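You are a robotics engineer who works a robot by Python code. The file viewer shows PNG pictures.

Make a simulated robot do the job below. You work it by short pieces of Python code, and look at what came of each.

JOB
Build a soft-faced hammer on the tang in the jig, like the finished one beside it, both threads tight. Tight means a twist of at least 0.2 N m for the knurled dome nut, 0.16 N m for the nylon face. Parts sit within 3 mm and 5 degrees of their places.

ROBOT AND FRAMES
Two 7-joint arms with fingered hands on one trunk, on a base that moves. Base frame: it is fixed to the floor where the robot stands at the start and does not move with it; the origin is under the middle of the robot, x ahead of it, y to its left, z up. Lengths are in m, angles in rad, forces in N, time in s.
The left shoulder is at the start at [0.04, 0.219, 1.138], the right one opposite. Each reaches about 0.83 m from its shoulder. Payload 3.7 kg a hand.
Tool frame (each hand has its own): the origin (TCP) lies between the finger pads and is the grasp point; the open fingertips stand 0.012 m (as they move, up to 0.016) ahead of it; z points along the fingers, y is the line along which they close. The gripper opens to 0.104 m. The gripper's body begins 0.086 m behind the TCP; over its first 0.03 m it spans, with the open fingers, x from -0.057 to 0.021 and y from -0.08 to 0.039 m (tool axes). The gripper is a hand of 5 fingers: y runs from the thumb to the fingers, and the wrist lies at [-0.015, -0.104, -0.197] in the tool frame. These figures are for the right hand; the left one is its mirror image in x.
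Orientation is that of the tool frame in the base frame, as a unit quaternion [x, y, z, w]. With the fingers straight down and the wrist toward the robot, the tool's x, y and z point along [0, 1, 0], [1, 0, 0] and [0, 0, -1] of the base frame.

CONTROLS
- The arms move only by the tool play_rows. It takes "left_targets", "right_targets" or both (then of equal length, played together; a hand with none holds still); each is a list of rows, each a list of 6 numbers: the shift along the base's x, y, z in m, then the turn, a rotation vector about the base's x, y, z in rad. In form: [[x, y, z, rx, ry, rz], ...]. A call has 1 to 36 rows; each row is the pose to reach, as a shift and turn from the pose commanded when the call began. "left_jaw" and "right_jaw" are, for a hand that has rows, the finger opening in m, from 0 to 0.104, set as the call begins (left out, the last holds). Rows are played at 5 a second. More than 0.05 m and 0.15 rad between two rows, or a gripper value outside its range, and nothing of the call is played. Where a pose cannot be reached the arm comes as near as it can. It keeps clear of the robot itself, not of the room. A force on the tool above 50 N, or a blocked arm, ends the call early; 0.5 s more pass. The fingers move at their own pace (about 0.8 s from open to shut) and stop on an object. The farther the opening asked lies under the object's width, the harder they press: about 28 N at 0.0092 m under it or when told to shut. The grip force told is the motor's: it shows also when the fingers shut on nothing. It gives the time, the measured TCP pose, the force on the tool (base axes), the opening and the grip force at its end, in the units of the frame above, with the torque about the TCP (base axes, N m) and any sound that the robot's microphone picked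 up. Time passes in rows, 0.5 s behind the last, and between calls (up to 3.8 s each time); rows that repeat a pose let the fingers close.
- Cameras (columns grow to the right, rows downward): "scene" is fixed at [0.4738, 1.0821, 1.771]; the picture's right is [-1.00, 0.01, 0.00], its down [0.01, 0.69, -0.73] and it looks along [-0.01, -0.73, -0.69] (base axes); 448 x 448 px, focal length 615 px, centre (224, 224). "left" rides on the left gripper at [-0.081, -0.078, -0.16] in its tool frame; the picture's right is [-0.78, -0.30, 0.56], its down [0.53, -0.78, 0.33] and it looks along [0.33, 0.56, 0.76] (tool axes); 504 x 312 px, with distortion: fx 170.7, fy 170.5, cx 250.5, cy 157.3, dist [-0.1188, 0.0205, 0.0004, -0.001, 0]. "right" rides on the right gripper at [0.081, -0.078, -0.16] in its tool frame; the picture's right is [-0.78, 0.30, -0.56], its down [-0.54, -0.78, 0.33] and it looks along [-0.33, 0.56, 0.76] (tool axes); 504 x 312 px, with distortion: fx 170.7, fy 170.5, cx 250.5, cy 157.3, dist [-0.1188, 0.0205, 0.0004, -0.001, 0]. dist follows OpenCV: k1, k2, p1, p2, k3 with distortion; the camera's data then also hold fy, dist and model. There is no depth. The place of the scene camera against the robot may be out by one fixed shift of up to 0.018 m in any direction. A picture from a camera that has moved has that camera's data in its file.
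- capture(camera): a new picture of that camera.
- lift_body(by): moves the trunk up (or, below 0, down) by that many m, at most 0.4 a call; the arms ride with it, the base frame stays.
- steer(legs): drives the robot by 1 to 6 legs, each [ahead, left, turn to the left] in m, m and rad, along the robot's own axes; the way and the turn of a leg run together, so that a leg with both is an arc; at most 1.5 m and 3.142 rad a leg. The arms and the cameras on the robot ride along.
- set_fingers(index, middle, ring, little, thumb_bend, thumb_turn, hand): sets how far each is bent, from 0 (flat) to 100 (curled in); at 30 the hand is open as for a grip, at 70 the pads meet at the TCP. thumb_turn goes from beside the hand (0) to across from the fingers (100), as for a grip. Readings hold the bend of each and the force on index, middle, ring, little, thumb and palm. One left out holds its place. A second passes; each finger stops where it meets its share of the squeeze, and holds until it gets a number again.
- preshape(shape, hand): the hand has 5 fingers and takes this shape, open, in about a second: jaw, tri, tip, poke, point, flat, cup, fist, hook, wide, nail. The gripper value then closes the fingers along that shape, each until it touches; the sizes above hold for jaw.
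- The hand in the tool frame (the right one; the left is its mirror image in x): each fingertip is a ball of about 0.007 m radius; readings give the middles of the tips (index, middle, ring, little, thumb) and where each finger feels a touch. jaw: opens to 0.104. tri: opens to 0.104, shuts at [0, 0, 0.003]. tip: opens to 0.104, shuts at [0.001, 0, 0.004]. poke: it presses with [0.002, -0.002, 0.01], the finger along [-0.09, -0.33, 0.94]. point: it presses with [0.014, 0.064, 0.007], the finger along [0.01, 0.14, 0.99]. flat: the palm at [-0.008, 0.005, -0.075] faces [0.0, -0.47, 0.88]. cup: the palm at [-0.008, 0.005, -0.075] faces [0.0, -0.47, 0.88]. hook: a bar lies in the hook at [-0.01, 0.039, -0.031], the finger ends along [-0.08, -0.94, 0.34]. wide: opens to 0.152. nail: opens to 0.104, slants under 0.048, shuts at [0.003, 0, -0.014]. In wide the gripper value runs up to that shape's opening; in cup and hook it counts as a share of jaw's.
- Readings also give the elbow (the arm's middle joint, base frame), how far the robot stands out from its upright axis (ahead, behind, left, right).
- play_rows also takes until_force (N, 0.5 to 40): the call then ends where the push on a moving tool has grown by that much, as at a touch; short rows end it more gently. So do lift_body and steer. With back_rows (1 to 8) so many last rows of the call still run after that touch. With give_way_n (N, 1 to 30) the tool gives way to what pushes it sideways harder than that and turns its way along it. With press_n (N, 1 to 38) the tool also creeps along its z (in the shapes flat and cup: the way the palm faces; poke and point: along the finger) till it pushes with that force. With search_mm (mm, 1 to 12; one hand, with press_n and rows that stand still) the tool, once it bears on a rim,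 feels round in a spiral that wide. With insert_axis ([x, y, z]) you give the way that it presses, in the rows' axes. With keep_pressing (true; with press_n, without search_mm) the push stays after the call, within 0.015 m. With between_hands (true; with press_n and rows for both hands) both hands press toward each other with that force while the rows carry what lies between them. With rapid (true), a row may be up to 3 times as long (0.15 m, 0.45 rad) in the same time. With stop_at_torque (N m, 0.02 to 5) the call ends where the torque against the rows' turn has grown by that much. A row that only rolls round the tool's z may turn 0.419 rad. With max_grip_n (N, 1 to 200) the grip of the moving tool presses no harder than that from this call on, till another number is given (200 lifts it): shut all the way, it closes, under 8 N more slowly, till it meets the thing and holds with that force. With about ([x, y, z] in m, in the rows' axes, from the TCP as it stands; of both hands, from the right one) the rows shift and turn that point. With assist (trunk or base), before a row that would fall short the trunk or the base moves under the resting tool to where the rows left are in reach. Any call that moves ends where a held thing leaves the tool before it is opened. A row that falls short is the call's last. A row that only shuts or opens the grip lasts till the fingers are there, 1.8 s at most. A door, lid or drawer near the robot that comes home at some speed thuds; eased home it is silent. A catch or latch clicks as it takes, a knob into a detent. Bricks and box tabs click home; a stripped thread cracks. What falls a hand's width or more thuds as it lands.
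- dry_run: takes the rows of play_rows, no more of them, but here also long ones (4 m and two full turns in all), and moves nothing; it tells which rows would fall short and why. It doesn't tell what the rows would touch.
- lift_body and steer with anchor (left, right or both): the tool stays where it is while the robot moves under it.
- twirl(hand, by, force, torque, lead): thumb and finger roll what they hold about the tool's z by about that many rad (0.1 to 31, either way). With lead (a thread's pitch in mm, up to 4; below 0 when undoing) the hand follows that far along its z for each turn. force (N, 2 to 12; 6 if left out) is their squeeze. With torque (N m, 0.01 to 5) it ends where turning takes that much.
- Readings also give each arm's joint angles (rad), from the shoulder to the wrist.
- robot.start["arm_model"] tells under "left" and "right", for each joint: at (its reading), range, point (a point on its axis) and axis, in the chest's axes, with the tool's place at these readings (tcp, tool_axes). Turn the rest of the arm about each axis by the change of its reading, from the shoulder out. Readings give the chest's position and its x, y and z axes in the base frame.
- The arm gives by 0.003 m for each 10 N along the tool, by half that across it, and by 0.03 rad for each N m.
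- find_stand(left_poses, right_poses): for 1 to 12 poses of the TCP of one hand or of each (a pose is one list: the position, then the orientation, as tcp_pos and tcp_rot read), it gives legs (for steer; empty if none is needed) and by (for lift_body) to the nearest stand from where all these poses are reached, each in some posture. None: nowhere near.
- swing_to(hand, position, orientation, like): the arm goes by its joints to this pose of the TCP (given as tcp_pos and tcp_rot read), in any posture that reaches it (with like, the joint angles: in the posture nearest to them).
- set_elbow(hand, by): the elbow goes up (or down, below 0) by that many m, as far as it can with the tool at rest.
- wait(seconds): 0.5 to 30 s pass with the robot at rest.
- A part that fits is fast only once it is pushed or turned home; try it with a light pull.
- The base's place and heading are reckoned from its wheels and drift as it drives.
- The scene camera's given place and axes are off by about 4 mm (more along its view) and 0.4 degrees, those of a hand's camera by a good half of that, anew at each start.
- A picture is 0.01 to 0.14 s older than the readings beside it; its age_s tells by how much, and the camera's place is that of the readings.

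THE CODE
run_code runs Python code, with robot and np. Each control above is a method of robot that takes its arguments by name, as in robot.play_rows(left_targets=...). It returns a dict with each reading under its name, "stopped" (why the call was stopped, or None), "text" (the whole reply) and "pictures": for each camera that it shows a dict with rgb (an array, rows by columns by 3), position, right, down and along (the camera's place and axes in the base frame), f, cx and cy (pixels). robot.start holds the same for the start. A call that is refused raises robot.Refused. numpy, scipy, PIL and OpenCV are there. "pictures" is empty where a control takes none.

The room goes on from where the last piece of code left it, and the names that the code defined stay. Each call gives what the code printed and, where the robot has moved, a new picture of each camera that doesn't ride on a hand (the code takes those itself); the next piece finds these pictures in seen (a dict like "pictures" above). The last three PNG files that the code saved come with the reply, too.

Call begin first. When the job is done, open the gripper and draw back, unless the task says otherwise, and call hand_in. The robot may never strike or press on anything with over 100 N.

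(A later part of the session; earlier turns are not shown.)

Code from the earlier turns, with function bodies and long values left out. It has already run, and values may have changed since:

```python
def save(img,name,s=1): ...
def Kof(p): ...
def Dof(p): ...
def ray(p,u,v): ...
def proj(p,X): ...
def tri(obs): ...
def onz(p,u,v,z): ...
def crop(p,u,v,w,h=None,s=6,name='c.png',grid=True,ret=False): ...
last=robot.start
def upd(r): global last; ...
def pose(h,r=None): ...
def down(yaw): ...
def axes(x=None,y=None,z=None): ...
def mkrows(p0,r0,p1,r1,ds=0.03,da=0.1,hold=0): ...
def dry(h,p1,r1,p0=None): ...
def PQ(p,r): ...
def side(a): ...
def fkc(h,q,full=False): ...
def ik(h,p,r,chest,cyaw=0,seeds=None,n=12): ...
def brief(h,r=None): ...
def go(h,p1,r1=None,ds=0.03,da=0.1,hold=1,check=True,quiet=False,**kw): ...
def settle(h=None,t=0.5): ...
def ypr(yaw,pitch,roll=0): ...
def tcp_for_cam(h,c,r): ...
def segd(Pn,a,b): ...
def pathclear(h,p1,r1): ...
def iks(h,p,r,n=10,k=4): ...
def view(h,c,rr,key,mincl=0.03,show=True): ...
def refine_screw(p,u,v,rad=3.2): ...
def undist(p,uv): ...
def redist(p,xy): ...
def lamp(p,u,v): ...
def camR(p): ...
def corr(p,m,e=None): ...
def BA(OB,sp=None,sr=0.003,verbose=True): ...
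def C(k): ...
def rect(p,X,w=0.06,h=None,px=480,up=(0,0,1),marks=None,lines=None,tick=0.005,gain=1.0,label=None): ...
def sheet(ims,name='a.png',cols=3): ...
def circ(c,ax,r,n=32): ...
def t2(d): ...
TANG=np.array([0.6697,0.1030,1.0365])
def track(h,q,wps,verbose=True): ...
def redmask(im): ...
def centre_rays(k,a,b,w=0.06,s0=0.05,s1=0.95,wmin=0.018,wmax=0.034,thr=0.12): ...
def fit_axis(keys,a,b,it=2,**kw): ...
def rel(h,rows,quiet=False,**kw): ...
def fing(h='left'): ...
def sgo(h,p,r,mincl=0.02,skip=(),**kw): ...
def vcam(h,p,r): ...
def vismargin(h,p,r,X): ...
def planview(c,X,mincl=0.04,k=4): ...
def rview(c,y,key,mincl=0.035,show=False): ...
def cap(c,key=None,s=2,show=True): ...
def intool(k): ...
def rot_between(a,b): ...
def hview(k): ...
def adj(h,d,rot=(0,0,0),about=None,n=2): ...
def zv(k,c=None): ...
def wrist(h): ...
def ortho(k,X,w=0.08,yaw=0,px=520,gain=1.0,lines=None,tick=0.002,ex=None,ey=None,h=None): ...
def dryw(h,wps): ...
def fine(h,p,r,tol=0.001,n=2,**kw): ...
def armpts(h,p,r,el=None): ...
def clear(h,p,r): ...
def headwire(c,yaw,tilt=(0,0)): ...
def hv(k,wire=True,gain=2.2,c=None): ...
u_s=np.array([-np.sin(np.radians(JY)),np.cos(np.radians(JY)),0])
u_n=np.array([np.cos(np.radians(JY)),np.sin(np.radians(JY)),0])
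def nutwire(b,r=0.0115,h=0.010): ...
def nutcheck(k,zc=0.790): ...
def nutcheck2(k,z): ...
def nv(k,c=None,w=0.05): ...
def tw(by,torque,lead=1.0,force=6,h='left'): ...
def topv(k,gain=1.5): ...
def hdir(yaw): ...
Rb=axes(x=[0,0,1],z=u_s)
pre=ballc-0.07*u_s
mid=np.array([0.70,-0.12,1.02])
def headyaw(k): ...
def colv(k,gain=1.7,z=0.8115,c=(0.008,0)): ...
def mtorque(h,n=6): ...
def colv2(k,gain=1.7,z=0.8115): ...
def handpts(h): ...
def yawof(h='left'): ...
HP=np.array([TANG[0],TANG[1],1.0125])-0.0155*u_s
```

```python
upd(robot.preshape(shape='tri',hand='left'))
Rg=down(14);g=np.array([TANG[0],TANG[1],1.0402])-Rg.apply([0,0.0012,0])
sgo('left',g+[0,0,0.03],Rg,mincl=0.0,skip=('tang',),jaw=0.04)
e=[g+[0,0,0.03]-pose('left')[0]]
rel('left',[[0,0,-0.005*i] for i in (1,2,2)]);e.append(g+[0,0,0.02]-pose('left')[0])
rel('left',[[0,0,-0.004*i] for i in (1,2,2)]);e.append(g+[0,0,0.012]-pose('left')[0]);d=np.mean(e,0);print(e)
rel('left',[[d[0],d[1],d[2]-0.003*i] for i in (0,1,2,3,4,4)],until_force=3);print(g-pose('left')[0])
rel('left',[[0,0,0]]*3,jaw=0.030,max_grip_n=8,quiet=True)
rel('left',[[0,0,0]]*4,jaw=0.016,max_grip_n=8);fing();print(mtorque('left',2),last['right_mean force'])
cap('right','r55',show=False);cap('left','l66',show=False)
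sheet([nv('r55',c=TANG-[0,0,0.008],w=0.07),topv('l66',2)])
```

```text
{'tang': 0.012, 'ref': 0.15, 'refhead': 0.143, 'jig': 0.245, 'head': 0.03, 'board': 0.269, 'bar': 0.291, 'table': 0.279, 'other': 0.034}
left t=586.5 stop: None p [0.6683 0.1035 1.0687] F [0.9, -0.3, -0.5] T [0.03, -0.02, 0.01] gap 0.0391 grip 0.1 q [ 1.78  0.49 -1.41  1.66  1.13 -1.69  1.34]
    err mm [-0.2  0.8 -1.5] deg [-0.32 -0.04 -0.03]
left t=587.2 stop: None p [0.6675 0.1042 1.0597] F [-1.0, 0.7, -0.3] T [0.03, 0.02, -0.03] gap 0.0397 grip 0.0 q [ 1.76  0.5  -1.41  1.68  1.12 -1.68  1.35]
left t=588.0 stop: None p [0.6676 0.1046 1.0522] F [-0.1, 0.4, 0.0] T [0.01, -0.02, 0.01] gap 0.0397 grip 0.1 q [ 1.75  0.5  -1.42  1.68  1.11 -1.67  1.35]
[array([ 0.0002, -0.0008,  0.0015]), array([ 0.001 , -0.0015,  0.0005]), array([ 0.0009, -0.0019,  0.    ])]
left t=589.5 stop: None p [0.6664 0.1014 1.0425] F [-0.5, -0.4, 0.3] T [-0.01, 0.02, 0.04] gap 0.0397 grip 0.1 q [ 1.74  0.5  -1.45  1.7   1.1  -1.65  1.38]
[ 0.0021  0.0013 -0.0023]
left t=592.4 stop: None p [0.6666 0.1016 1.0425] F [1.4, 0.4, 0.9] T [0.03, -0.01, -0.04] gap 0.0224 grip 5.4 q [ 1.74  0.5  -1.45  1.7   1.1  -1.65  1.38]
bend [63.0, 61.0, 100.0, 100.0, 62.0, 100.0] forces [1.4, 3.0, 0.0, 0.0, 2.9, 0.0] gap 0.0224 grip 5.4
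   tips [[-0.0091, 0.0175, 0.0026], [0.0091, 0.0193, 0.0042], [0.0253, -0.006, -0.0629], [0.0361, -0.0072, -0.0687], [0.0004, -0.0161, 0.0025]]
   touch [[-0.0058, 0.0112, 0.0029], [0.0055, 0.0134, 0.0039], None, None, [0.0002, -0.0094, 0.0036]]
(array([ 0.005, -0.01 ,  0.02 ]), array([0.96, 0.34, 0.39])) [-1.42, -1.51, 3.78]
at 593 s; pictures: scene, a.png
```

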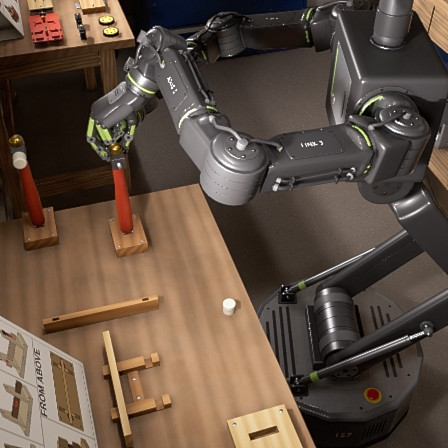

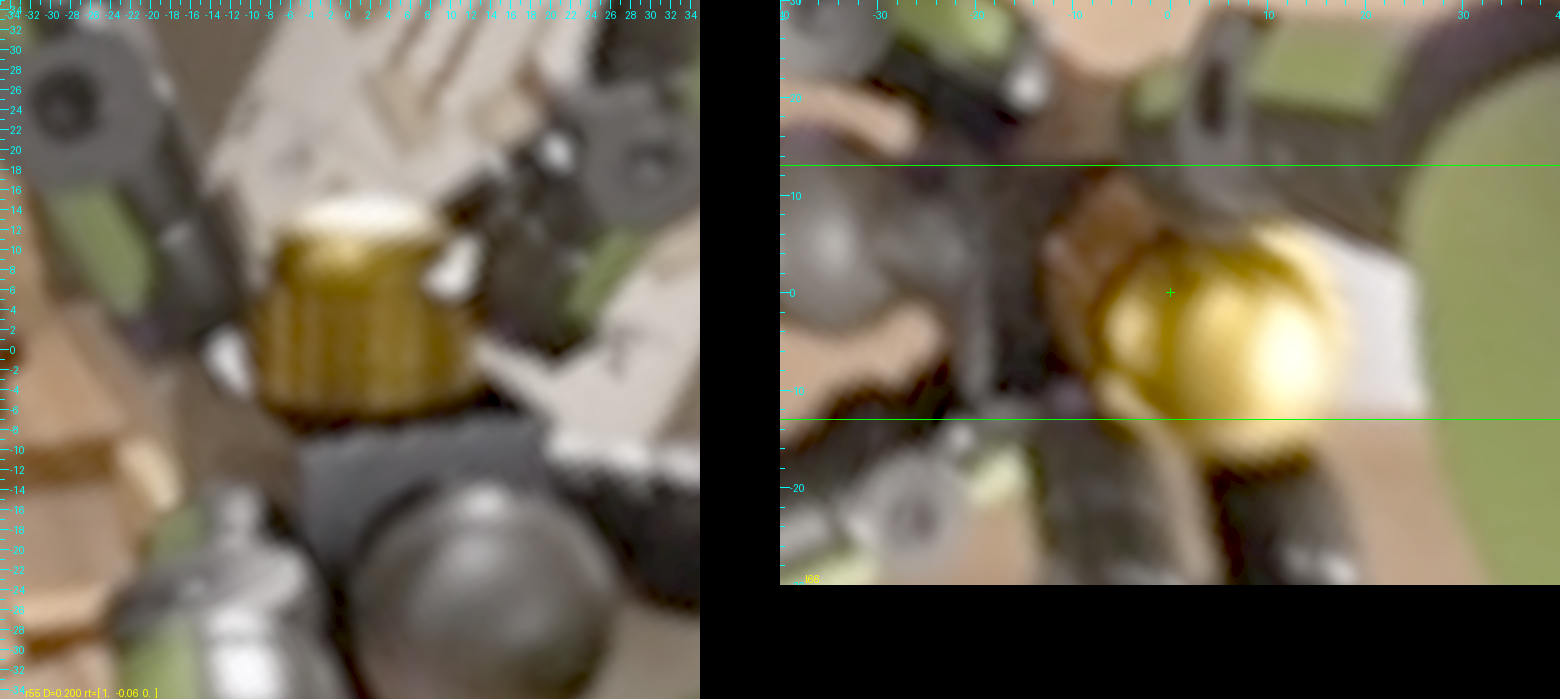

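```python
rel('left',[[0,0,0]]*3,jaw=0.032,quiet=True)
rel('left',[[0.001,0.0003,-0.0012]]*3)
rel('left',[[0,0,0]]*4,jaw=0.016,max_grip_n=8,quiet=True);fing()
rel('left',[[0,0,0]]*4,jaw=0.008,max_grip_n=16);fing();print(mtorque('left',4),last['right_mean force']);fing()
cap('right','r56',show=False);cap('left','l67',show=False)
sheet([nv('r56',c=TANG-[0,0,0.008],w=0.07),topv('l67',2)])
```

```text
left t=595.7 stop: None p [0.6696 0.103  1.0396] F [0.7, -0.8, -0.3] T [0.03, -0.01, -0.02] gap 0.032 grip 0.1 q [ 1.74  0.5  -1.45  1.69  1.1  -1.64  1.38]
bend [64.0, 62.0, 100.0, 100.0, 62.0, 100.0] forces [1.0, 3.7, 0.0, 0.0, 4.5, 0.0] gap 0.0206 grip 5.8
   tips [[-0.0092, 0.0158, 0.0034], [0.0083, 0.0178, 0.005], [0.0254, -0.0057, -0.064], [0.0359, -0.0057, -0.0693], [0.0005, -0.0165, 0.0023]]
   touch [[-0.0058, 0.0115, 0.0031], [0.0052, 0.0122, 0.0042], None, None, [0.0001, -0.0109, 0.002]]
left t=598.6 stop: None p [0.6696 0.103  1.0396] F [-0.8, 0.6, 0.7] T [-0.01, 0.0, 0.0] gap 0.0183 grip 11.2 q [ 1.74  0.5  -1.45  1.7   1.1  -1.64  1.38]
bend [64.0, 62.0, 100.0, 100.0, 63.0, 100.0] forces [3.8, 6.2, 0.0, 0.0, 9.6, 0.0] gap 0.0183 grip 11.2
   tips [[-0.0096, 0.0148, 0.0026], [0.0091, 0.0177, 0.0039], [0.0252, -0.0041, -0.0658], [0.0379, -0.005, -0.07], [-0.0004, -0.0157, 0.0034]]
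   touch [[-0.0058, 0.0107, 0.0027], [0.0064, 0.0132, 0.0037], None, None, [0.0001, -0.0106, 0.0032]]
(array([ 0.018, -0.01 , -0.01 ]), array([0.21, 0.63, 0.06])) [-0.16, -1.38, 1.98]
bend [64.0, 62.0, 100.0, 100.0, 63.0, 100.0] forces [3.7, 6.2, 0.0, 0.0, 9.5, 0.1] gap 0.0183 grip 11.2
   tips [[-0.0096, 0.0148, 0.0026], [0.0091, 0.0177, 0.0039], [0.0252, -0.0041, -0.0658], [0.0379, -0.005, -0.07], [-0.0004, -0.0157, 0.0034]]
   touch [[-0.0056, 0.0097, 0.0027], [0.0055, 0.0129, 0.0042], None, None, [-0.0001, -0.0117, 0.0033]]
at 601 s; pictures: scene, a.png
```

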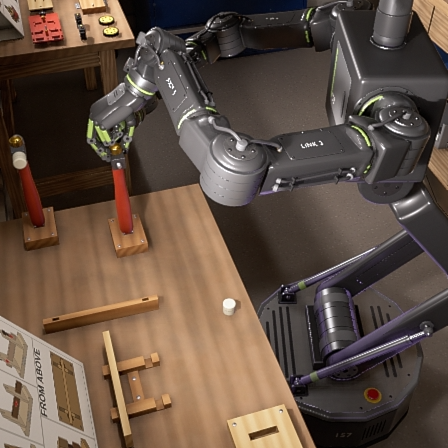

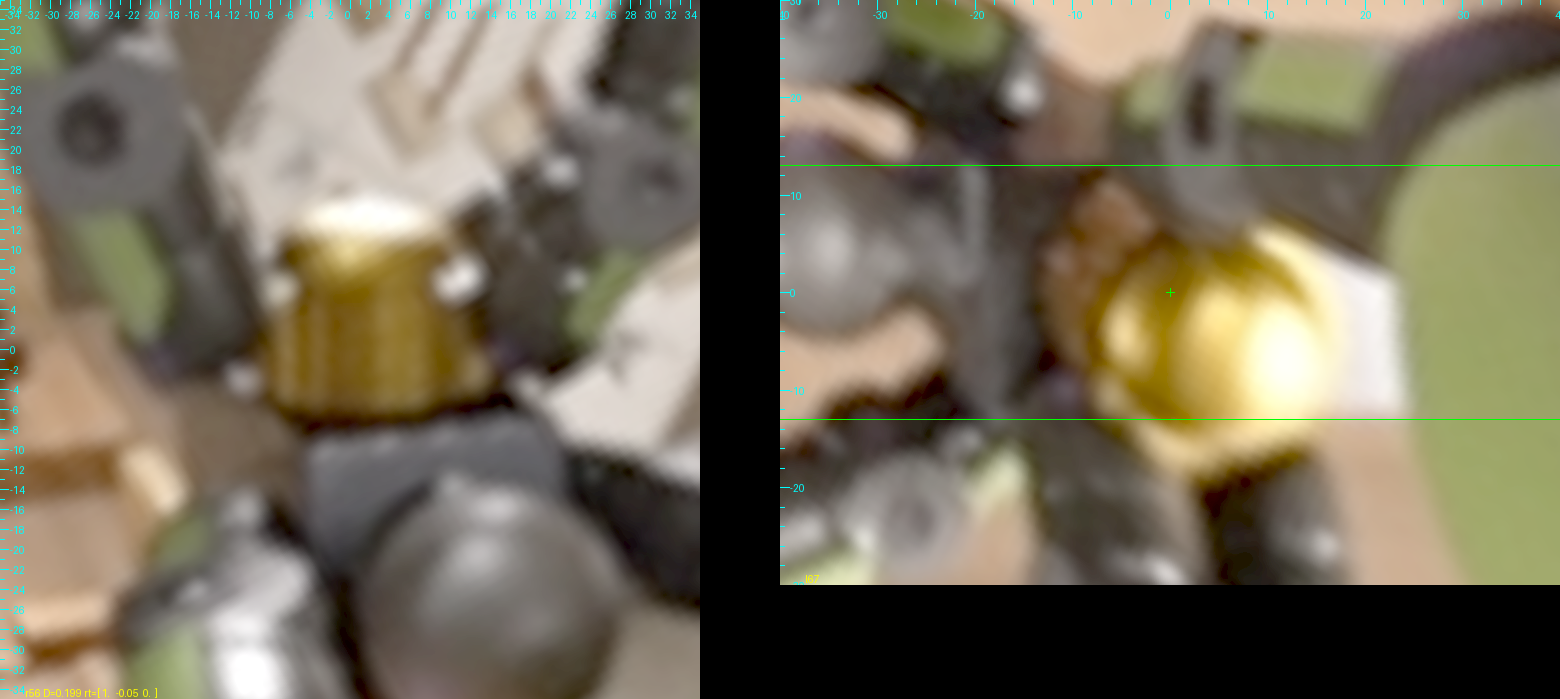

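```python
rel('left',[[0,0,0]]*4,jaw=0.0,max_grip_n=18);fing()
def both(n=4):
    A=[]
    for i in range(n):
        settle();A.append(np.r_[last['left_ft_torque'],last['left_mean force'],last['right_ft_torque'],last['right_mean force']])
    return np.mean(A,0)
def step_nut(n,deg=-3,lim=0.24):
    for i in range(n):
        a=np.radians(deg)
        r=rel('left',[[0,0,0,0,0,a/2],[0,0,0,0,0,a],[0,0,0,0,0,a]],quiet=True)
        A=both();t=[x for x in (last.get('left_touch') or []) if x is not None]
        print(yawof(),'Tz %.3f'%A[2],'F',A[3:6].round(1),'RTz %.3f'%A[8],'RF',A[9:].round(1),np.array(last['left_finger forces'])[[0,1,4]],(np.array(t)*1000).round(0).tolist(),r['stopped'])
        if A[2]>lim or r['stopped'] or len(t)<3 or max(x[2] for x in t)>0.007: break
step_nut(8)
cap('right','r57',show=False);cap('left','l68',show=False)
sheet([nv('r57',c=TANG-[0,0,0.008],w=0.07),topv('l68',2)])
```

```text
left t=601.6 stop: None p [0.6696 0.1031 1.0396] F [-0.5, 1.2, 0.1] T [0.02, 0.01, 0.0] gap 0.0179 grip 12.4 q [ 1.74  0.5  -1.45  1.7   1.1  -1.64  1.38]
bend [64.0, 62.0, 100.0, 100.0, 63.0, 100.0] forces [4.2, 7.6, 0.0, 0.0, 11.1, 0.1] gap 0.0179 grip 12.4
   tips [[-0.0096, 0.0148, 0.0026], [0.0085, 0.0165, 0.0041], [0.0252, -0.0041, -0.0658], [0.0379, -0.005, -0.07], [-0.0004, -0.0157, 0.0034]]
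   touch [[-0.0068, 0.0117, 0.0027], [0.0059, 0.0136, 0.0046], None, None, [-0.0007, -0.0117, 0.0026]]
11.0 Tz 0.020 F [-0.8  1.  -0.1] RTz -0.058 RF [ 0.6 -1.7  1.6] [ 4.1  7.2 11. ] [[-6.0, 11.0, 2.0], [6.0, 14.0, 4.0], [-0.0, -11.0, 4.0]] None
8.4 Tz 0.037 F [-0.6  0.8 -0.1] RTz -0.073 RF [ 0.4 -1.4  1. ] [ 5.5  9.6 15.5] [[-6.0, 11.0, 4.0], [8.0, 12.0, 4.0], [-0.0, -11.0, 3.0]] None
5.6 Tz 0.120 F [-0.3  1.5 -0.3] RTz -0.092 RF [ 0.1 -1.9  0.4] [ 5.9 13.5 16.3] [[-6.0, 12.0, 5.0], [6.0, 13.0, 4.0], [-0.0, -11.0, 2.0]] None
2.3 Tz 0.095 F [-0.9 -0.1  0.1] RTz -0.110 RF [ 1.  -0.4  0.4] [ 4.9 11.9 17.6] [[-5.0, 11.0, 3.0], [8.0, 12.0, 5.0], [-0.0, -11.0, 2.0]] None
-0.8 Tz 0.078 F [-1.5 -1.4 -0.2] RTz -0.103 RF [2.1 0.9 2.5] [ 5.1 11.4 17.7] [[-4.0, 10.0, 3.0], [8.0, 12.0, 4.0], [1.0, -11.0, 3.0]] None
-3.8 Tz 0.120 F [-1.4 -1.3 -0.1] RTz -0.115 RF [1.6 0.8 3. ] [ 3.2 13.6 17.9] [[-5.0, 10.0, 4.0], [8.0, 13.0, 4.0], [1.0, -10.0, 2.0]] None
-6.6 Tz 0.170 F [-1.2 -1.9 -0. ] RTz -0.158 RF [1.3 1.5 3.1] [ 3.5 14.6 18.7] [[-5.0, 10.0, 2.0], [8.0, 13.0, 4.0], [1.0, -10.0, 2.0]] None
-9.7 Tz 0.170 F [-1.  -1.8 -0. ] RTz -0.153 RF [0.9 1.1 2.7] [ 3.  15.3 18.8] [[-4.0, 9.0, 2.0], [8.0, 13.0, 4.0], [1.0, -10.0, 3.0]] None
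at 625 s; pictures: scene, a.png
```

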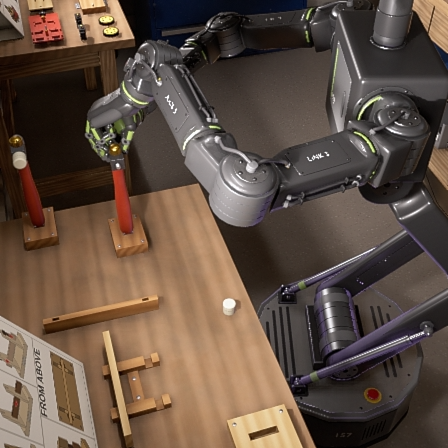

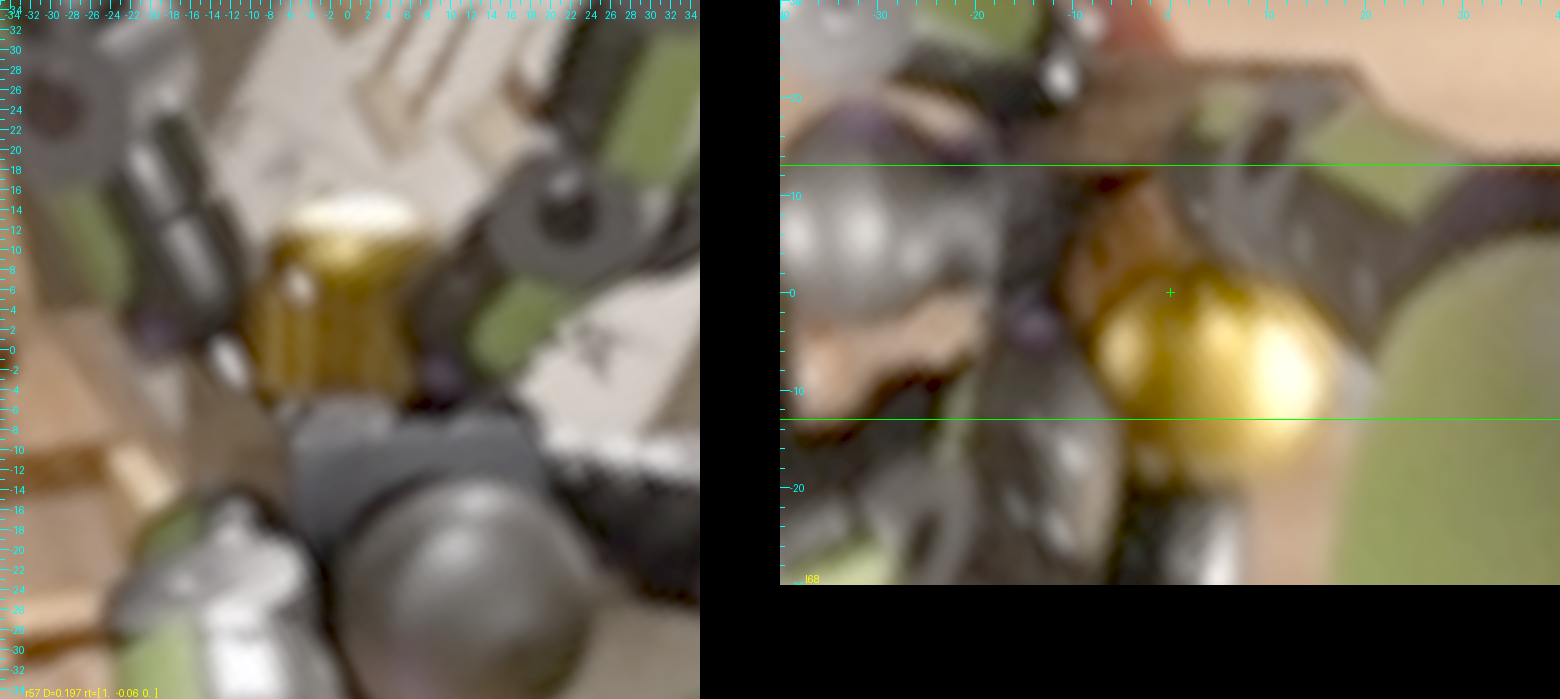

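```python
step_nut(8,lim=0.26)
cap('right','r58',show=False);cap('left','l69',show=False)
sheet([nv('r58',c=TANG-[0,0,0.008],w=0.07),topv('l69',2)])
```

```text
-12.5 Tz 0.205 F [-2.2 -1.9  0.1] RTz -0.165 RF [2.  1.5 2.4] [ 2.9 14.6 19.4] [[-6.0, 9.0, 2.0], [8.0, 12.0, 4.0], [1.0, -10.0, 2.0]] None
-15.4 Tz 0.215 F [-1.8 -2.8 -0. ] RTz -0.175 RF [2.  2.2 2.4] [ 3.2 14.9 19.6] [[-6.0, 9.0, 3.0], [7.0, 12.0, 3.0], [1.0, -10.0, 2.0]] None
-18.4 Tz 0.212 F [-1.3 -2.9  0.2] RTz -0.168 RF [1.5 2.4 2.1] [ 4.  14.8 18.9] [[-4.0, 9.0, 3.0], [8.0, 14.0, 4.0], [0.0, -11.0, 2.0]] None
-21.3 Tz 0.223 F [-1.9 -2.5  0. ] RTz -0.182 RF [1.9 1.9 1.8] [ 3.5 14.9 19.9] [[-4.0, 9.0, 3.0], [9.0, 13.0, 4.0], [1.0, -11.0, 2.0]] None
-24.4 Tz 0.230 F [-2.5 -2.2  0. ] RTz -0.190 RF [2.4 1.8 2.1] [ 2.9 15.1 20.2] [[-5.0, 8.0, 4.0], [8.0, 13.0, 4.0], [1.0, -12.0, 4.0]] None
-27.2 Tz 0.250 F [-2.5 -2.4 -0. ] RTz -0.180 RF [2.3 1.9 1.8] [ 3.5 15.2 20.1] [[-5.0, 10.0, 4.0], [8.0, 13.0, 4.0], [0.0, -10.0, 2.0]] None
-30.3 Tz 0.250 F [-2.2 -2.1 -0.1] RTz -0.203 RF [2.1 1.4 2. ] [ 3.7 15.7 20.3] [[-5.0, 10.0, 5.0], [8.0, 14.0, 4.0], [1.0, -10.0, 2.0]] None
-33.7 Tz 0.125 F [-3.6 -3.3  0.7] RTz -0.185 RF [4.2 3.1 1.9] [ 0.5 16.7 17.7] [[-3.0, 7.0, 2.0], [8.0, 14.0, 6.0], [3.0, -8.0, 2.0]] None
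at 648 s; pictures: scene, a.png
```

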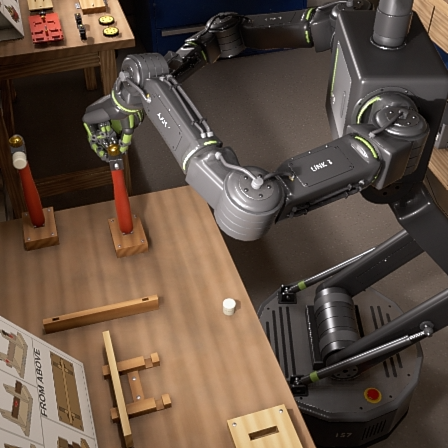

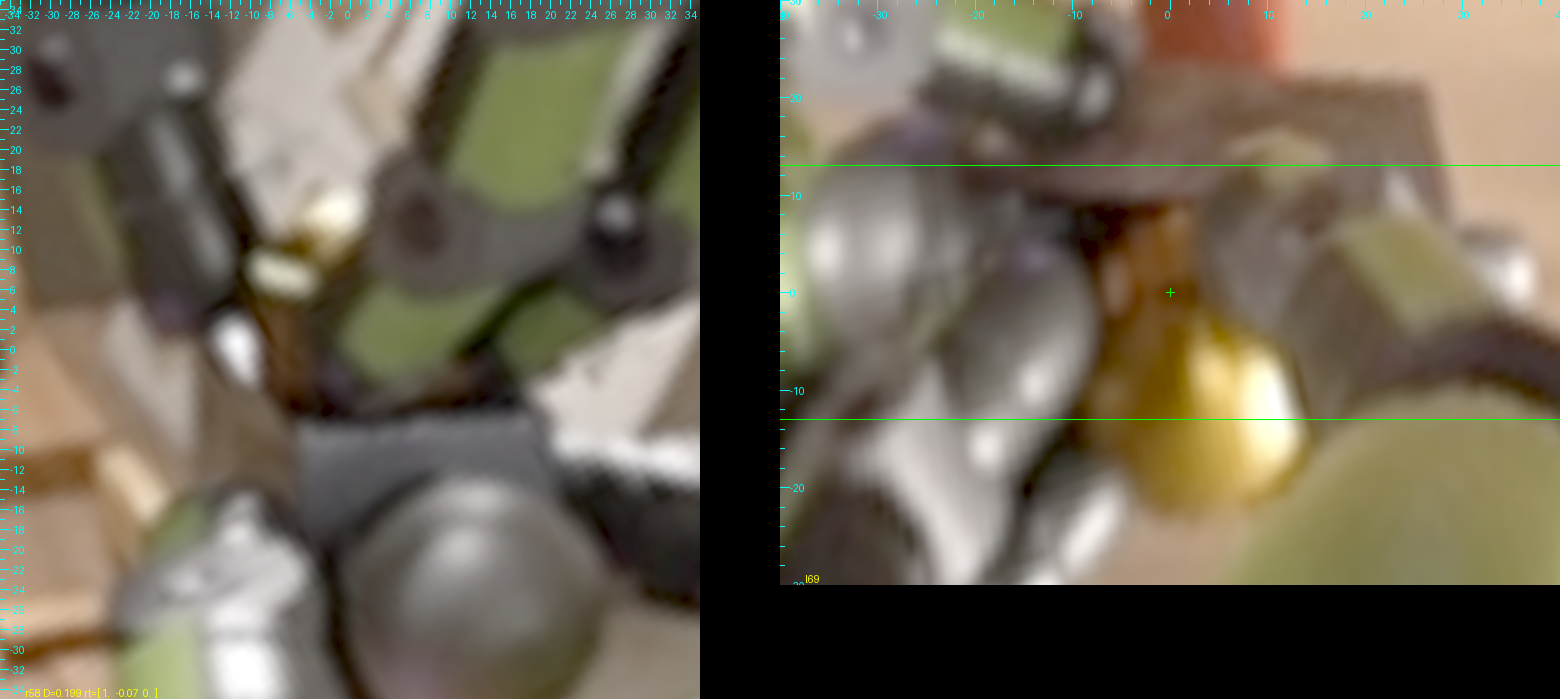

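```python
rel('left',[[0,0,0]]*3,jaw=0.04)
rel('left',[[0,0,0.01*i] for i in range(1,6)])
sgo('left',[0.665,0.17,1.075],down(0),mincl=0.01);settle();cap('left','l70',show=False);print(headyaw('l70'),both(4).round(3));fing('right')
sheet([topv('l65'),topv('l70')])
```

```text
left t=650.0 stop: None p [0.6669 0.1014 1.0391] F [0.3, 0.0, 0.4] T [0.0, -0.01, 0.0] gap 0.0399 grip 0.0 q [ 1.62  0.66 -1.3   1.66  1.38 -1.27  0.42]
left t=651.5 stop: None p [0.6685 0.103  1.0894] F [-0.2, -0.1, -0.1] T [-0.02, -0.01, -0.01] gap 0.0399 grip 0.0 q [ 1.7   0.62 -1.26  1.58  1.45 -1.36  0.38]
{'tang': 0.026, 'ref': 0.158, 'refhead': 0.15, 'jig': 0.251, 'head': 0.041, 'board': 0.26, 'bar': 0.286, 'table': 0.284, 'other': 0.053}
left t=653.4 stop: None p [0.6666 0.171  1.0767] F [-0.5, 0.6, 0.2] T [0.01, 0.0, -0.02] gap 0.0399 grip 0.0 q [ 1.74  0.73 -1.34  1.74  1.2  -1.54  0.97]
    err mm [1.6 1.  1.7] deg [0.32 0.   0.  ]
(-1.64, 12.07, 0.11) [ 0.005  0.008 -0.01  -0.155 -0.088 -0.192  0.015  0.018 -0.03  -0.065 -0.448  1.3  ]
bend [62.0, 100.0, 100.0, 100.0, 62.0, 100.0] forces [14.4, 0.0, 0.0, 0.1, 14.7, 0.1] gap 0.02 grip 15.5
   tips [[0.0023, 0.0176, 0.0036], [-0.008, -0.0034, -0.0591], [-0.025, -0.0041, -0.0655], [-0.0373, -0.0051, -0.0697], [0.001, -0.0178, 0.003]]
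   touch [[0.0018, 0.0132, 0.0037], None, None, None, [0.0009, -0.0132, 0.0034]]
at 656 s; pictures: scene, a.png
```

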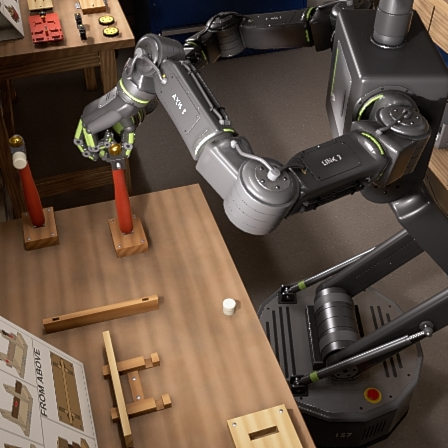

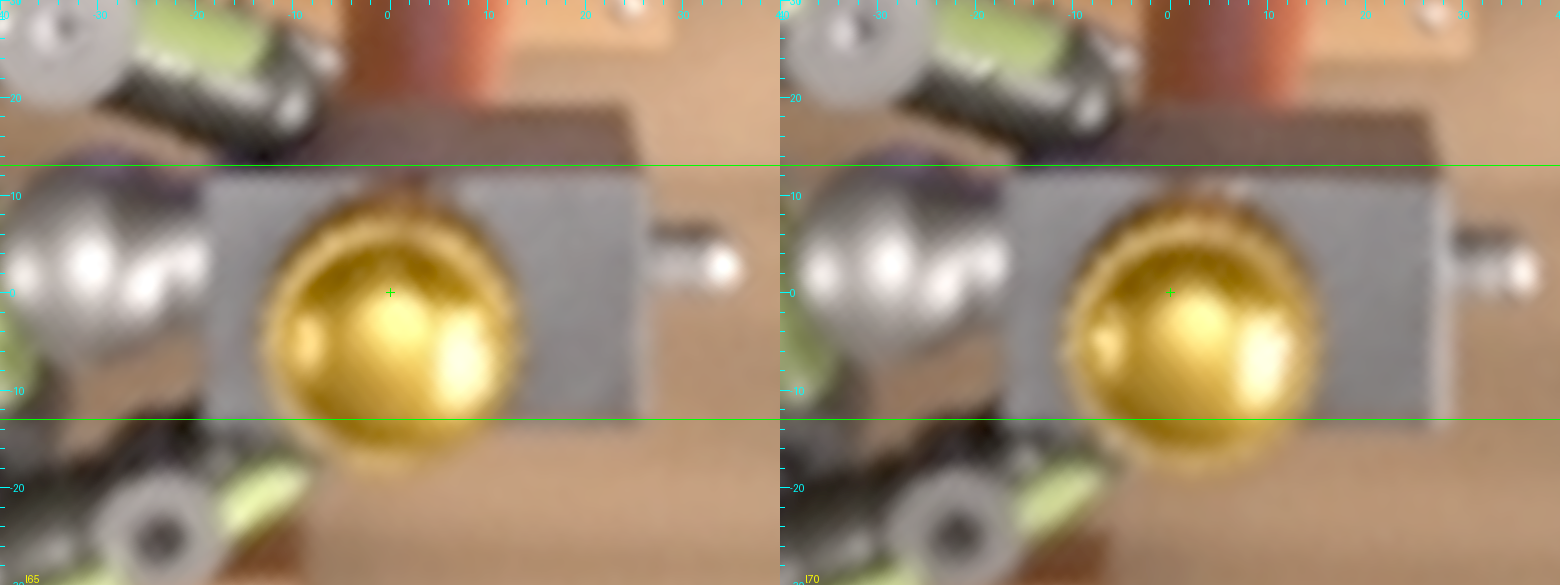

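```python
def grip_nut(yaw,z=1.0400,F=24):
    Rg=down(yaw);g=np.array([TANG[0],TANG[1],z])+u_n*0.0005-Rg.apply([0,0.0012,0])
    sgo('left',g+[0,0,0.03],Rg,mincl=0.0,skip=('tang',),jaw=0.04)
    e=[g+[0,0,0.03]-pose('left')[0]]
    rel('left',[[0,0,-0.005*i] for i in (1,2,2)],quiet=True);e.append(g+[0,0,0.02]-pose('left')[0])
    rel('left',[[0,0,-0.004*i] for i in (1,2,2)],quiet=True);e.append(g+[0,0,0.012]-pose('left')[0]);d=np.mean(e,0)
    rel('left',[[d[0],d[1],d[2]-0.003*i] for i in (0,1,2,3,4,4)],until_force=3);print(g-pose('left')[0])
    rel('left',[[0,0,0]]*3,jaw=0.030,max_grip_n=8,quiet=True)
    rel('left',[[0,0,0]]*4,jaw=0.016,max_grip_n=8,quiet=True);fing();print(both(2).round(2))
    cap('right','r59',show=False);cap('left','l71',show=False)
    sheet([nv('r59',c=TANG-[0,0,0.008],w=0.07),topv('l71',2)])
grip_nut(14)
```

```text
{'tang': 0.012, 'ref': 0.15, 'refhead': 0.143, 'jig': 0.245, 'head': 0.03, 'board': 0.267, 'bar': 0.292, 'table': 0.279, 'other': 0.037}
left t=657.1 stop: None p [0.6694 0.1031 1.0689] F [0.0, 0.1, -0.9] T [-0.02, 0.0, 0.02] gap 0.0395 grip 0.0 q [ 1.77  0.49 -1.41  1.66  1.12 -1.68  1.34]
    err mm [ 0.4  0.2 -1.1] deg [-0.14 -0.18 -0.19]
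left t=660.1 stop: None p [0.6687 0.1015 1.04  ] F [0.3, 0.2, -0.8] T [0.0, 0.01, -0.02] gap 0.0395 grip 0.1 q [ 1.72  0.5  -1.43  1.7   1.08 -1.66  1.37]
[0.0003 0.0014 0.    ]
bend [64.0, 61.0, 100.0, 100.0, 62.0, 100.0] forces [2.2, 4.0, 0.1, 0.0, 5.1, 0.0] gap 0.0207 grip 7.6
   tips [[-0.0092, 0.0148, 0.0037], [0.0091, 0.019, 0.0037], [0.0251, -0.0064, -0.0626], [0.0374, -0.0071, -0.0695], [-0.0012, -0.015, 0.0017]]
   touch [[-0.0047, 0.0107, 0.0035], [0.0068, 0.0139, 0.0042], None, None, [0.0008, -0.0097, 0.0026]]
[ 0.02  0.02  0.    1.11  0.29  0.32  0.   -0.02  0.   -1.27 -0.9   0.78]
at 664 s; pictures: scene, a.png
```

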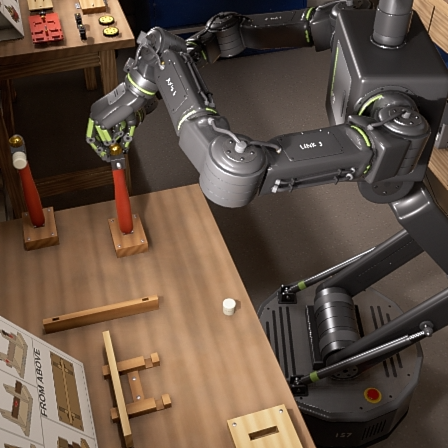

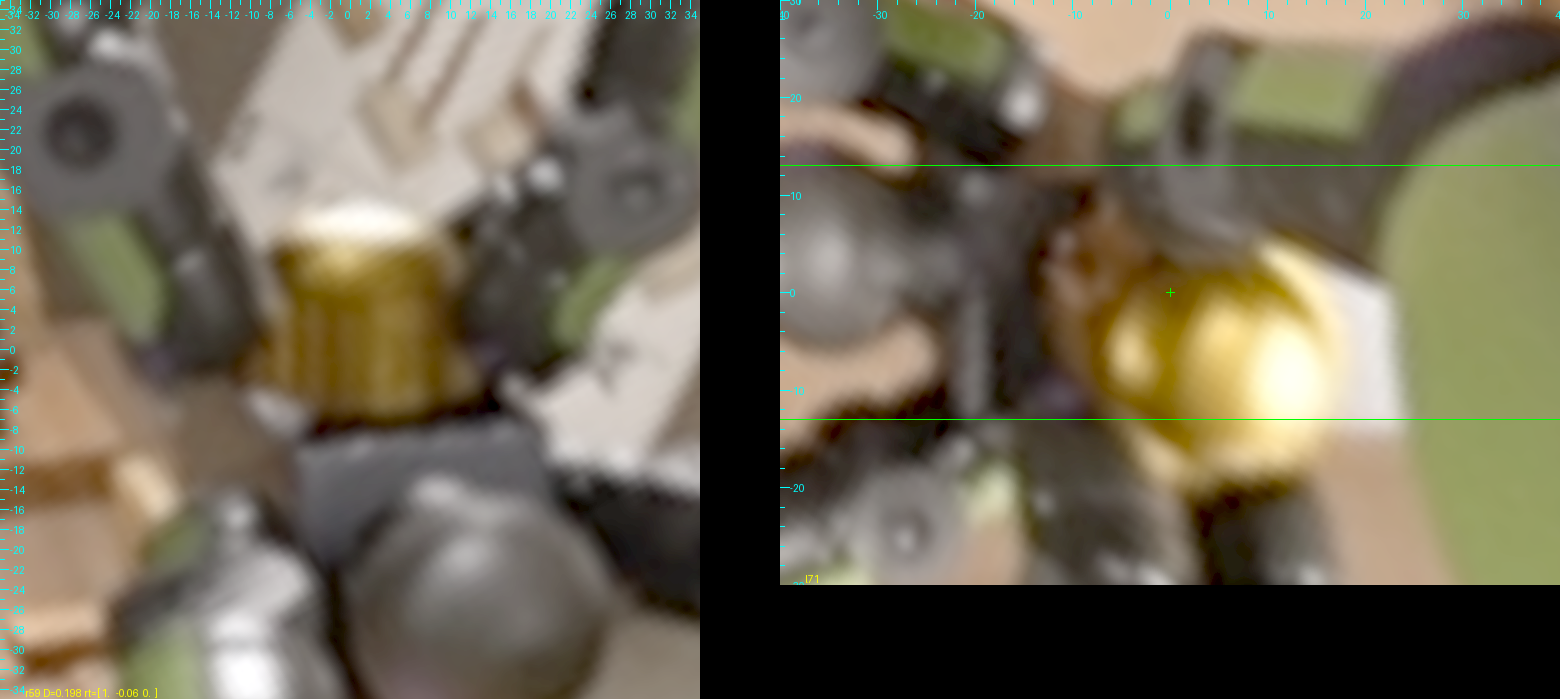

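```python
rel('left',[[0,0,0]]*3,jaw=0.032,quiet=True)
d=pose('left')[1].apply([0.002,0.001,0]);rel('left',[d]*3)
rel('left',[[0,0,0]]*4,jaw=0.016,max_grip_n=8,quiet=True);fing()
rel('left',[[0,0,0]]*5,jaw=0.0,max_grip_n=25);settle(t=2);fing()
step_nut(12,lim=0.28)
```

```text
left t=666.7 stop: None p [0.6694 0.1037 1.0401] F [-0.6, -0.1, -0.5] T [-0.01, 0.01, 0.01] gap 0.0332 grip 0.2 q [ 1.72  0.51 -1.43  1.7   1.08 -1.65  1.37]
bend [63.0, 63.0, 100.0, 100.0, 63.0, 100.0] forces [1.0, 3.5, 0.0, 0.0, 4.0, 0.0] gap 0.0194 grip 5.3
   tips [[-0.0084, 0.0153, 0.004], [0.0085, 0.017, 0.0047], [0.0243, -0.0071, -0.0631], [0.036, -0.0061, -0.069], [0.0006, -0.017, 0.003]]
   touch [[-0.0037, 0.0118, 0.0042], [0.0071, 0.0121, 0.0041], None, None, [0.0016, -0.0107, 0.0032]]
left t=669.8 stop: None p [0.6695 0.1036 1.0402] F [0.3, -2.2, -0.2] T [0.01, 0.0, -0.02] gap 0.0171 grip 17.0 q [ 1.72  0.51 -1.43  1.7   1.08 -1.65  1.36]
bend [65.0, 63.0, 100.0, 100.0, 63.0, 100.0] forces [6.2, 10.0, 0.0, 0.0, 14.8, 0.0] gap 0.0171 grip 17.6
   tips [[-0.0081, 0.0139, 0.0033], [0.0092, 0.0166, 0.0038], [0.0255, -0.0044, -0.0654], [0.0362, -0.0052, -0.0702], [-0.0013, -0.0158, 0.0032]]
   touch [[-0.0055, 0.0114, 0.0027], [0.0078, 0.0117, 0.0034], None, None, [0.0007, -0.0104, 0.0027]]
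11.2 Tz 0.020 F [ 0.7 -2.2  2.5] RTz -0.035 RF [-1.   1.9  0.8] [ 8.1 14.5 22.3] [[-6.0, 10.0, 4.0], [8.0, 12.0, 3.0], [-0.0, -11.0, 2.0]] None
8.4 Tz 0.085 F [ 0.3 -2.7  3.8] RTz -0.052 RF [-0.7  2.4  0.7] [ 7.9 15.7 24.1] [[-6.0, 10.0, 4.0], [8.0, 12.0, 3.0], [0.0, -11.0, 2.0]] None
5.4 Tz 0.135 F [ 0.4 -3.2  2.7] RTz -0.112 RF [-0.8  3.   0.8] [10.1 15.7 24.8] [[-5.0, 10.0, 3.0], [8.0, 11.0, 4.0], [1.0, -11.0, 2.0]] None
2.6 Tz 0.212 F [ 1.6 -2.4  3.1] RTz -0.125 RF [-1.8  2.1  0.8] [ 9.2 18.4 26. ] [[-5.0, 10.0, 3.0], [8.0, 13.0, 4.0], [1.0, -12.0, 2.0]] None
-0.5 Tz 0.115 F [ 0.6 -0.8  0.9] RTz -0.103 RF [-0.9  0.4  0.6] [12.6 14.7 22.4] [[-4.0, 10.0, 3.0], [8.0, 10.0, 4.0], [3.0, -11.0, 2.0]] None
-4.0 Tz 0.053 F [1.2 0.6 0.2] RTz -0.050 RF [-1.4 -1.1  0.3] [12.6 14.9 22.2] [[-5.0, 11.0, 3.0], [8.0, 11.0, 5.0], [1.0, -11.0, 2.0]] None
-6.5 Tz 0.105 F [1.3 1.9 0.6] RTz -0.075 RF [-1.3 -2.2  1.5] [15.  20.5 22.5] [[-5.0, 12.0, 4.0], [6.0, 12.0, 8.0], [-0.0, -11.0, 3.0]] None
at 692 s; pictures: scene
```

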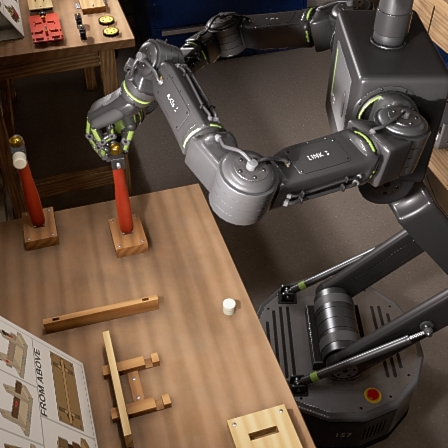

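```python
_base=set(robot.start.keys())|{'left_touch','right_touch','left_mean force','right_mean force'}
def upd(r):
    global last
    last=r
    ex=[l for l in r['text'].split('\n') if l.split(':')[0] not in _base and 'joints allow' not in l and not l.startswith('stopped in row')]
    if ex: print('  >>',ex)
    return r
print(last.keys());fing();cap('right','r60',show=False);cap('left','l72',show=False)
sheet([nv('r60',c=TANG-[0,0,0.008],w=0.07),topv('l72',2)])
rel('left',[[0,0,0]]*3,jaw=0.04);print(both(2).round(2))
```

```text
dict_keys(['stopped', 'text', 'clock', 'left_tcp_pos', 'left_tcp_rot', 'left_contact_force', 'left_mean force', 'left_ft_torque', 'left_finger_gap', 'left_grip_force', 'left_shape', 'left_bend', 'left_finger forces', 'left_fingertips', 'left_touch', 'left_joint angles', 'left_elbow', 'right_tcp_pos', 'right_tcp_rot', 'right_contact_force', 'right_mean force', 'right_ft_torque', 'right_finger_gap', 'right_grip_force', 'right_shape', 'right_bend', 'right_finger forces', 'right_fingertips', 'right_touch', 'right_joint angles', 'right_elbow', 'trunk travel left (down, up)', 'robot x, y, heading', 'stands out', 'chest position', 'chest axes', 'pictures'])
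bend [64.0, 64.0, 100.0, 100.0, 63.0, 100.0] forces [15.0, 20.5, 0.0, 0.1, 22.5, 0.0] gap 0.0166 grip 24.9
   tips [[-0.0064, 0.0162, 0.0042], [0.0079, 0.016, 0.0041], [0.0255, -0.0044, -0.0654], [0.0362, -0.0052, -0.0702], [-0.0014, -0.0161, 0.0031]]
   touch [[-0.0053, 0.0121, 0.004], [0.0056, 0.012, 0.0085], None, None, [-0.0002, -0.011, 0.0027]]
left t=693.4 stop: None p [0.6685 0.1031 1.0387] F [0.2, 0.3, -0.3] T [-0.01, -0.01, -0.05] gap 0.0414 grip 0.0 q [ 1.69  0.61 -1.4   1.73  1.17 -1.44  1.  ]
[-0.01 -0.01  0.    0.07 -0.04 -0.07  0.02  0.   -0.04  0.26 -0.58  2.62]
at 694 s; pictures: scene, a.png
```

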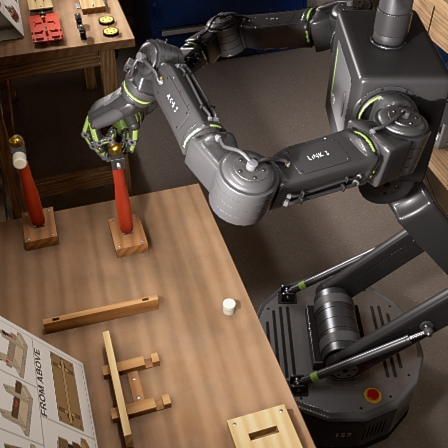

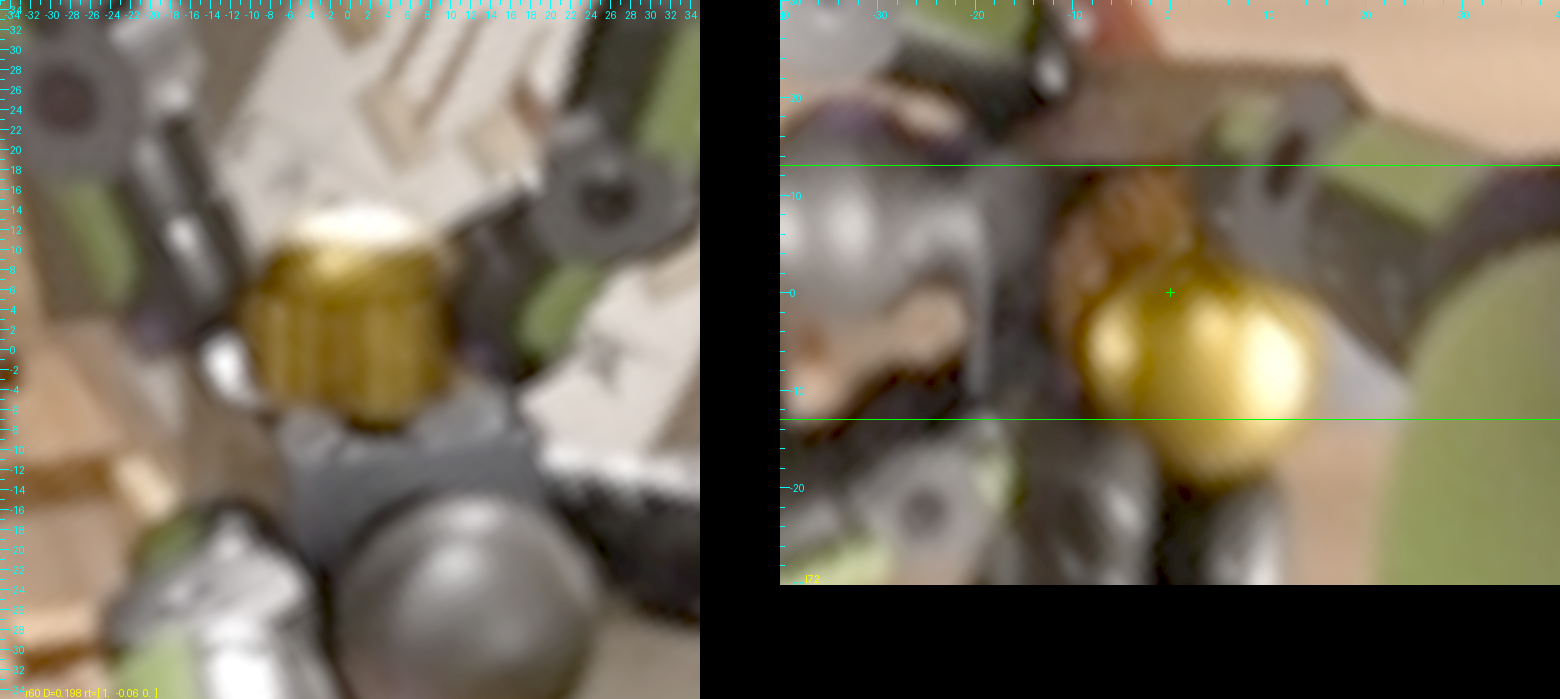

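```python
d=np.array([TANG[0],TANG[1],1.04])+u_n*0.0005-pose('left')[1].apply([0,0.0012,0])-pose('left')[0];print(d)
rel('left',[[d[0]*.5,d[1]*.5,0.001]]*3,jaw=0.032)
rel('left',[[0,0,0]]*4,jaw=0.016,max_grip_n=8,quiet=True);fing()
rel('left',[[0,0,0]]*5,jaw=0.0,max_grip_n=24);settle(t=2);fing();print(both(2).round(2))
r=rel('left',[[0,0,0,0,0,np.radians(-1.5*i)] for i in range(1,19)],stop_at_torque=0.28);print(yawof());print(both(5).round(3));fing()
```

```text
[0.0005 0.0001 0.0012]
left t=695.4 stop: None p [0.6687 0.1044 1.0396] F [-0.3, -0.4, -1.1] T [0.0, -0.02, 0.03] gap 0.029 grip 0.2 q [ 1.69  0.61 -1.39  1.73  1.17 -1.44  1.  ]
bend [64.0, 62.0, 99.0, 100.0, 62.0, 100.0] forces [3.2, 3.4, 0.1, 0.0, 6.5, 0.0] gap 0.0204 grip 8.2
   tips [[-0.0079, 0.0147, 0.0032], [0.0091, 0.0177, 0.0043], [0.0248, -0.0071, -0.0619], [0.0361, -0.0081, -0.0669], [0.0, -0.0153, 0.0033]]
   touch [[-0.0038, 0.0111, 0.0027], [0.0069, 0.0132, 0.0045], None, None, [0.0004, -0.011, 0.0032]]
left t=697.9 stop: None p [0.6677 0.1021 1.039 ] F [-1.1, -1.8, 0.3] T [-0.01, 0.0, -0.01] gap 0.018 grip 16.6 q [ 1.69  0.61 -1.39  1.73  1.17 -1.44  1.  ]
bend [66.0, 62.0, 100.0, 100.0, 63.0, 100.0] forces [6.0, 8.5, 0.0, 0.0, 15.3, 0.0] gap 0.0184 grip 16.7
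   tips [[-0.0086, 0.0142, 0.0026], [0.0092, 0.0167, 0.004], [0.0246, -0.0055, -0.0645], [0.0368, -0.0055, -0.0704], [0.0, -0.0153, 0.0021]]
   touch [[-0.0053, 0.011, 0.0031], [0.0071, 0.0124, 0.0048], None, None, [-0.0006, -0.0099, 0.0027]]
[-0.   -0.    0.01 -1.14 -0.8  -0.05  0.01  0.   -0.02  0.92  0.23  2.88]
left t=706.6 stop: None p [0.6663 0.1015 1.0394] F [-3.6, -5.5, 0.6] T [-0.01, 0.01, 0.13] gap 0.0153 grip 24.0 q [ 1.62  0.66 -1.31  1.66  1.39 -1.27  0.42]
-33.7
[-0.016 -0.018  0.068 -4.964 -5.89   0.13   0.01   0.024 -0.182  5.578  5.59   3.392]
bend [71.0, 61.0, 100.0, 100.0, 65.0, 100.0] forces [4.2, 16.5, 0.0, 0.0, 19.7, 0.0] gap 0.0157 grip 23.6
   tips [[-0.0061, 0.0062, 0.0012], [0.0079, 0.0184, 0.0035], [0.0246, -0.0055, -0.0645], [0.0368, -0.0055, -0.0704], [0.0011, -0.0124, 0.0024]]
   touch [[-0.0023, 0.0069, 0.001], [0.008, 0.0151, 0.004], None, None, [0.0036, -0.0077, 0.0017]]
at 709 s; pictures: scene
```

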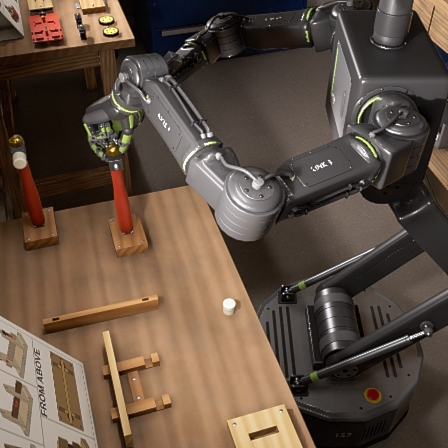

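```python
rel('left',[[0,0,0]]*3,jaw=0.04,max_grip_n=200)
rel('left',[[0,0,0.01*i] for i in range(1,6)])
upd(robot.preshape(shape='tip',hand='left'))
Rg=down(22);g=np.array([TANG[0],TANG[1],1.0388])+u_n*0.0005
sgo('left',g+[0,0,0.03],Rg,mincl=0.0,skip=('tang',),jaw=0.04)
e=[g+[0,0,0.03]-pose('left')[0]]
rel('left',[[0,0,-0.005*i] for i in (1,2,2)],quiet=True);e.append(g+[0,0,0.02]-pose('left')[0])
rel('left',[[0,0,-0.004*i] for i in (1,2,2)],quiet=True);e.append(g+[0,0,0.012]-pose('left')[0]);d=np.mean(e,0)
rel('left',[[d[0],d[1],d[2]-0.003*i] for i in (0,1,2,3,4,4)],until_force=3);print(g-pose('left')[0])
rel('left',[[0,0,0]]*3,jaw=0.030,max_grip_n=6,quiet=True)
rel('left',[[0,0,0]]*4,jaw=0.018,max_grip_n=6,quiet=True);fing();print(both(2).round(2))
cap('left','l73',show=False)
zt=1.0398-pose('left')[0][2]
sheet([nutcheck2('l73',-zt)])
```

```text
left t=712.1 stop: None p [0.6652 0.1008 1.0401] F [0.2, -0.2, -0.1] T [-0.05, 0.01, -0.02] gap 0.0406 grip 0.0 q [ 1.62  0.66 -1.3   1.66  1.39 -1.27  0.42]
left t=713.5 stop: None p [0.6695 0.1055 1.0899] F [-0.5, 0.0, -0.3] T [-0.04, 0.0, -0.01] gap 0.0406 grip 0.0 q [ 1.7   0.63 -1.26  1.57  1.45 -1.36  0.37]
{'tang': 0.011, 'ref': 0.149, 'refhead': 0.142, 'jig': 0.243, 'head': 0.029, 'board': 0.314, 'bar': 0.318, 'table': 0.278, 'other': 0.034}
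left t=716.9 stop: None p [0.6699 0.1021 1.0707] F [0.1, -0.7, 0.0] T [0.01, -0.01, 0.01] gap 0.0408 grip 0.1 q [ 1.79  0.44 -1.44  1.62  1.13 -1.76  1.46]
    err mm [-0.3 -1.   1.9] deg [0.06 0.09 0.17]
left t=719.8 stop: None p [0.6707 0.1039 1.039 ] F [0.0, -0.5, 0.4] T [-0.01, -0.02, 0.01] gap 0.0408 grip 0.0 q [ 1.73  0.46 -1.46  1.66  1.08 -1.72  1.49]
[-0.0005 -0.0008 -0.0002]
bend [62.0, 100.0, 100.0, 100.0, 62.0, 100.0] forces [3.9, 0.0, 0.0, 0.0, 4.6, 0.0] gap 0.0217 grip 5.8
   tips [[-0.0012, 0.0169, 0.0038], [0.0089, -0.0038, -0.0583], [0.0258, -0.007, -0.0635], [0.0368, -0.0057, -0.0693], [-0.0001, -0.0173, 0.003]]
   touch [[0.0008, 0.0114, 0.0045], None, None, None, [0.0002, -0.0121, 0.0031]]
[ 0.01  0.   -0.01 -0.52 -0.53  1.49  0.02 -0.   -0.02  0.52 -0.26  3.5 ]
at 724 s; pictures: scene, a.png
```

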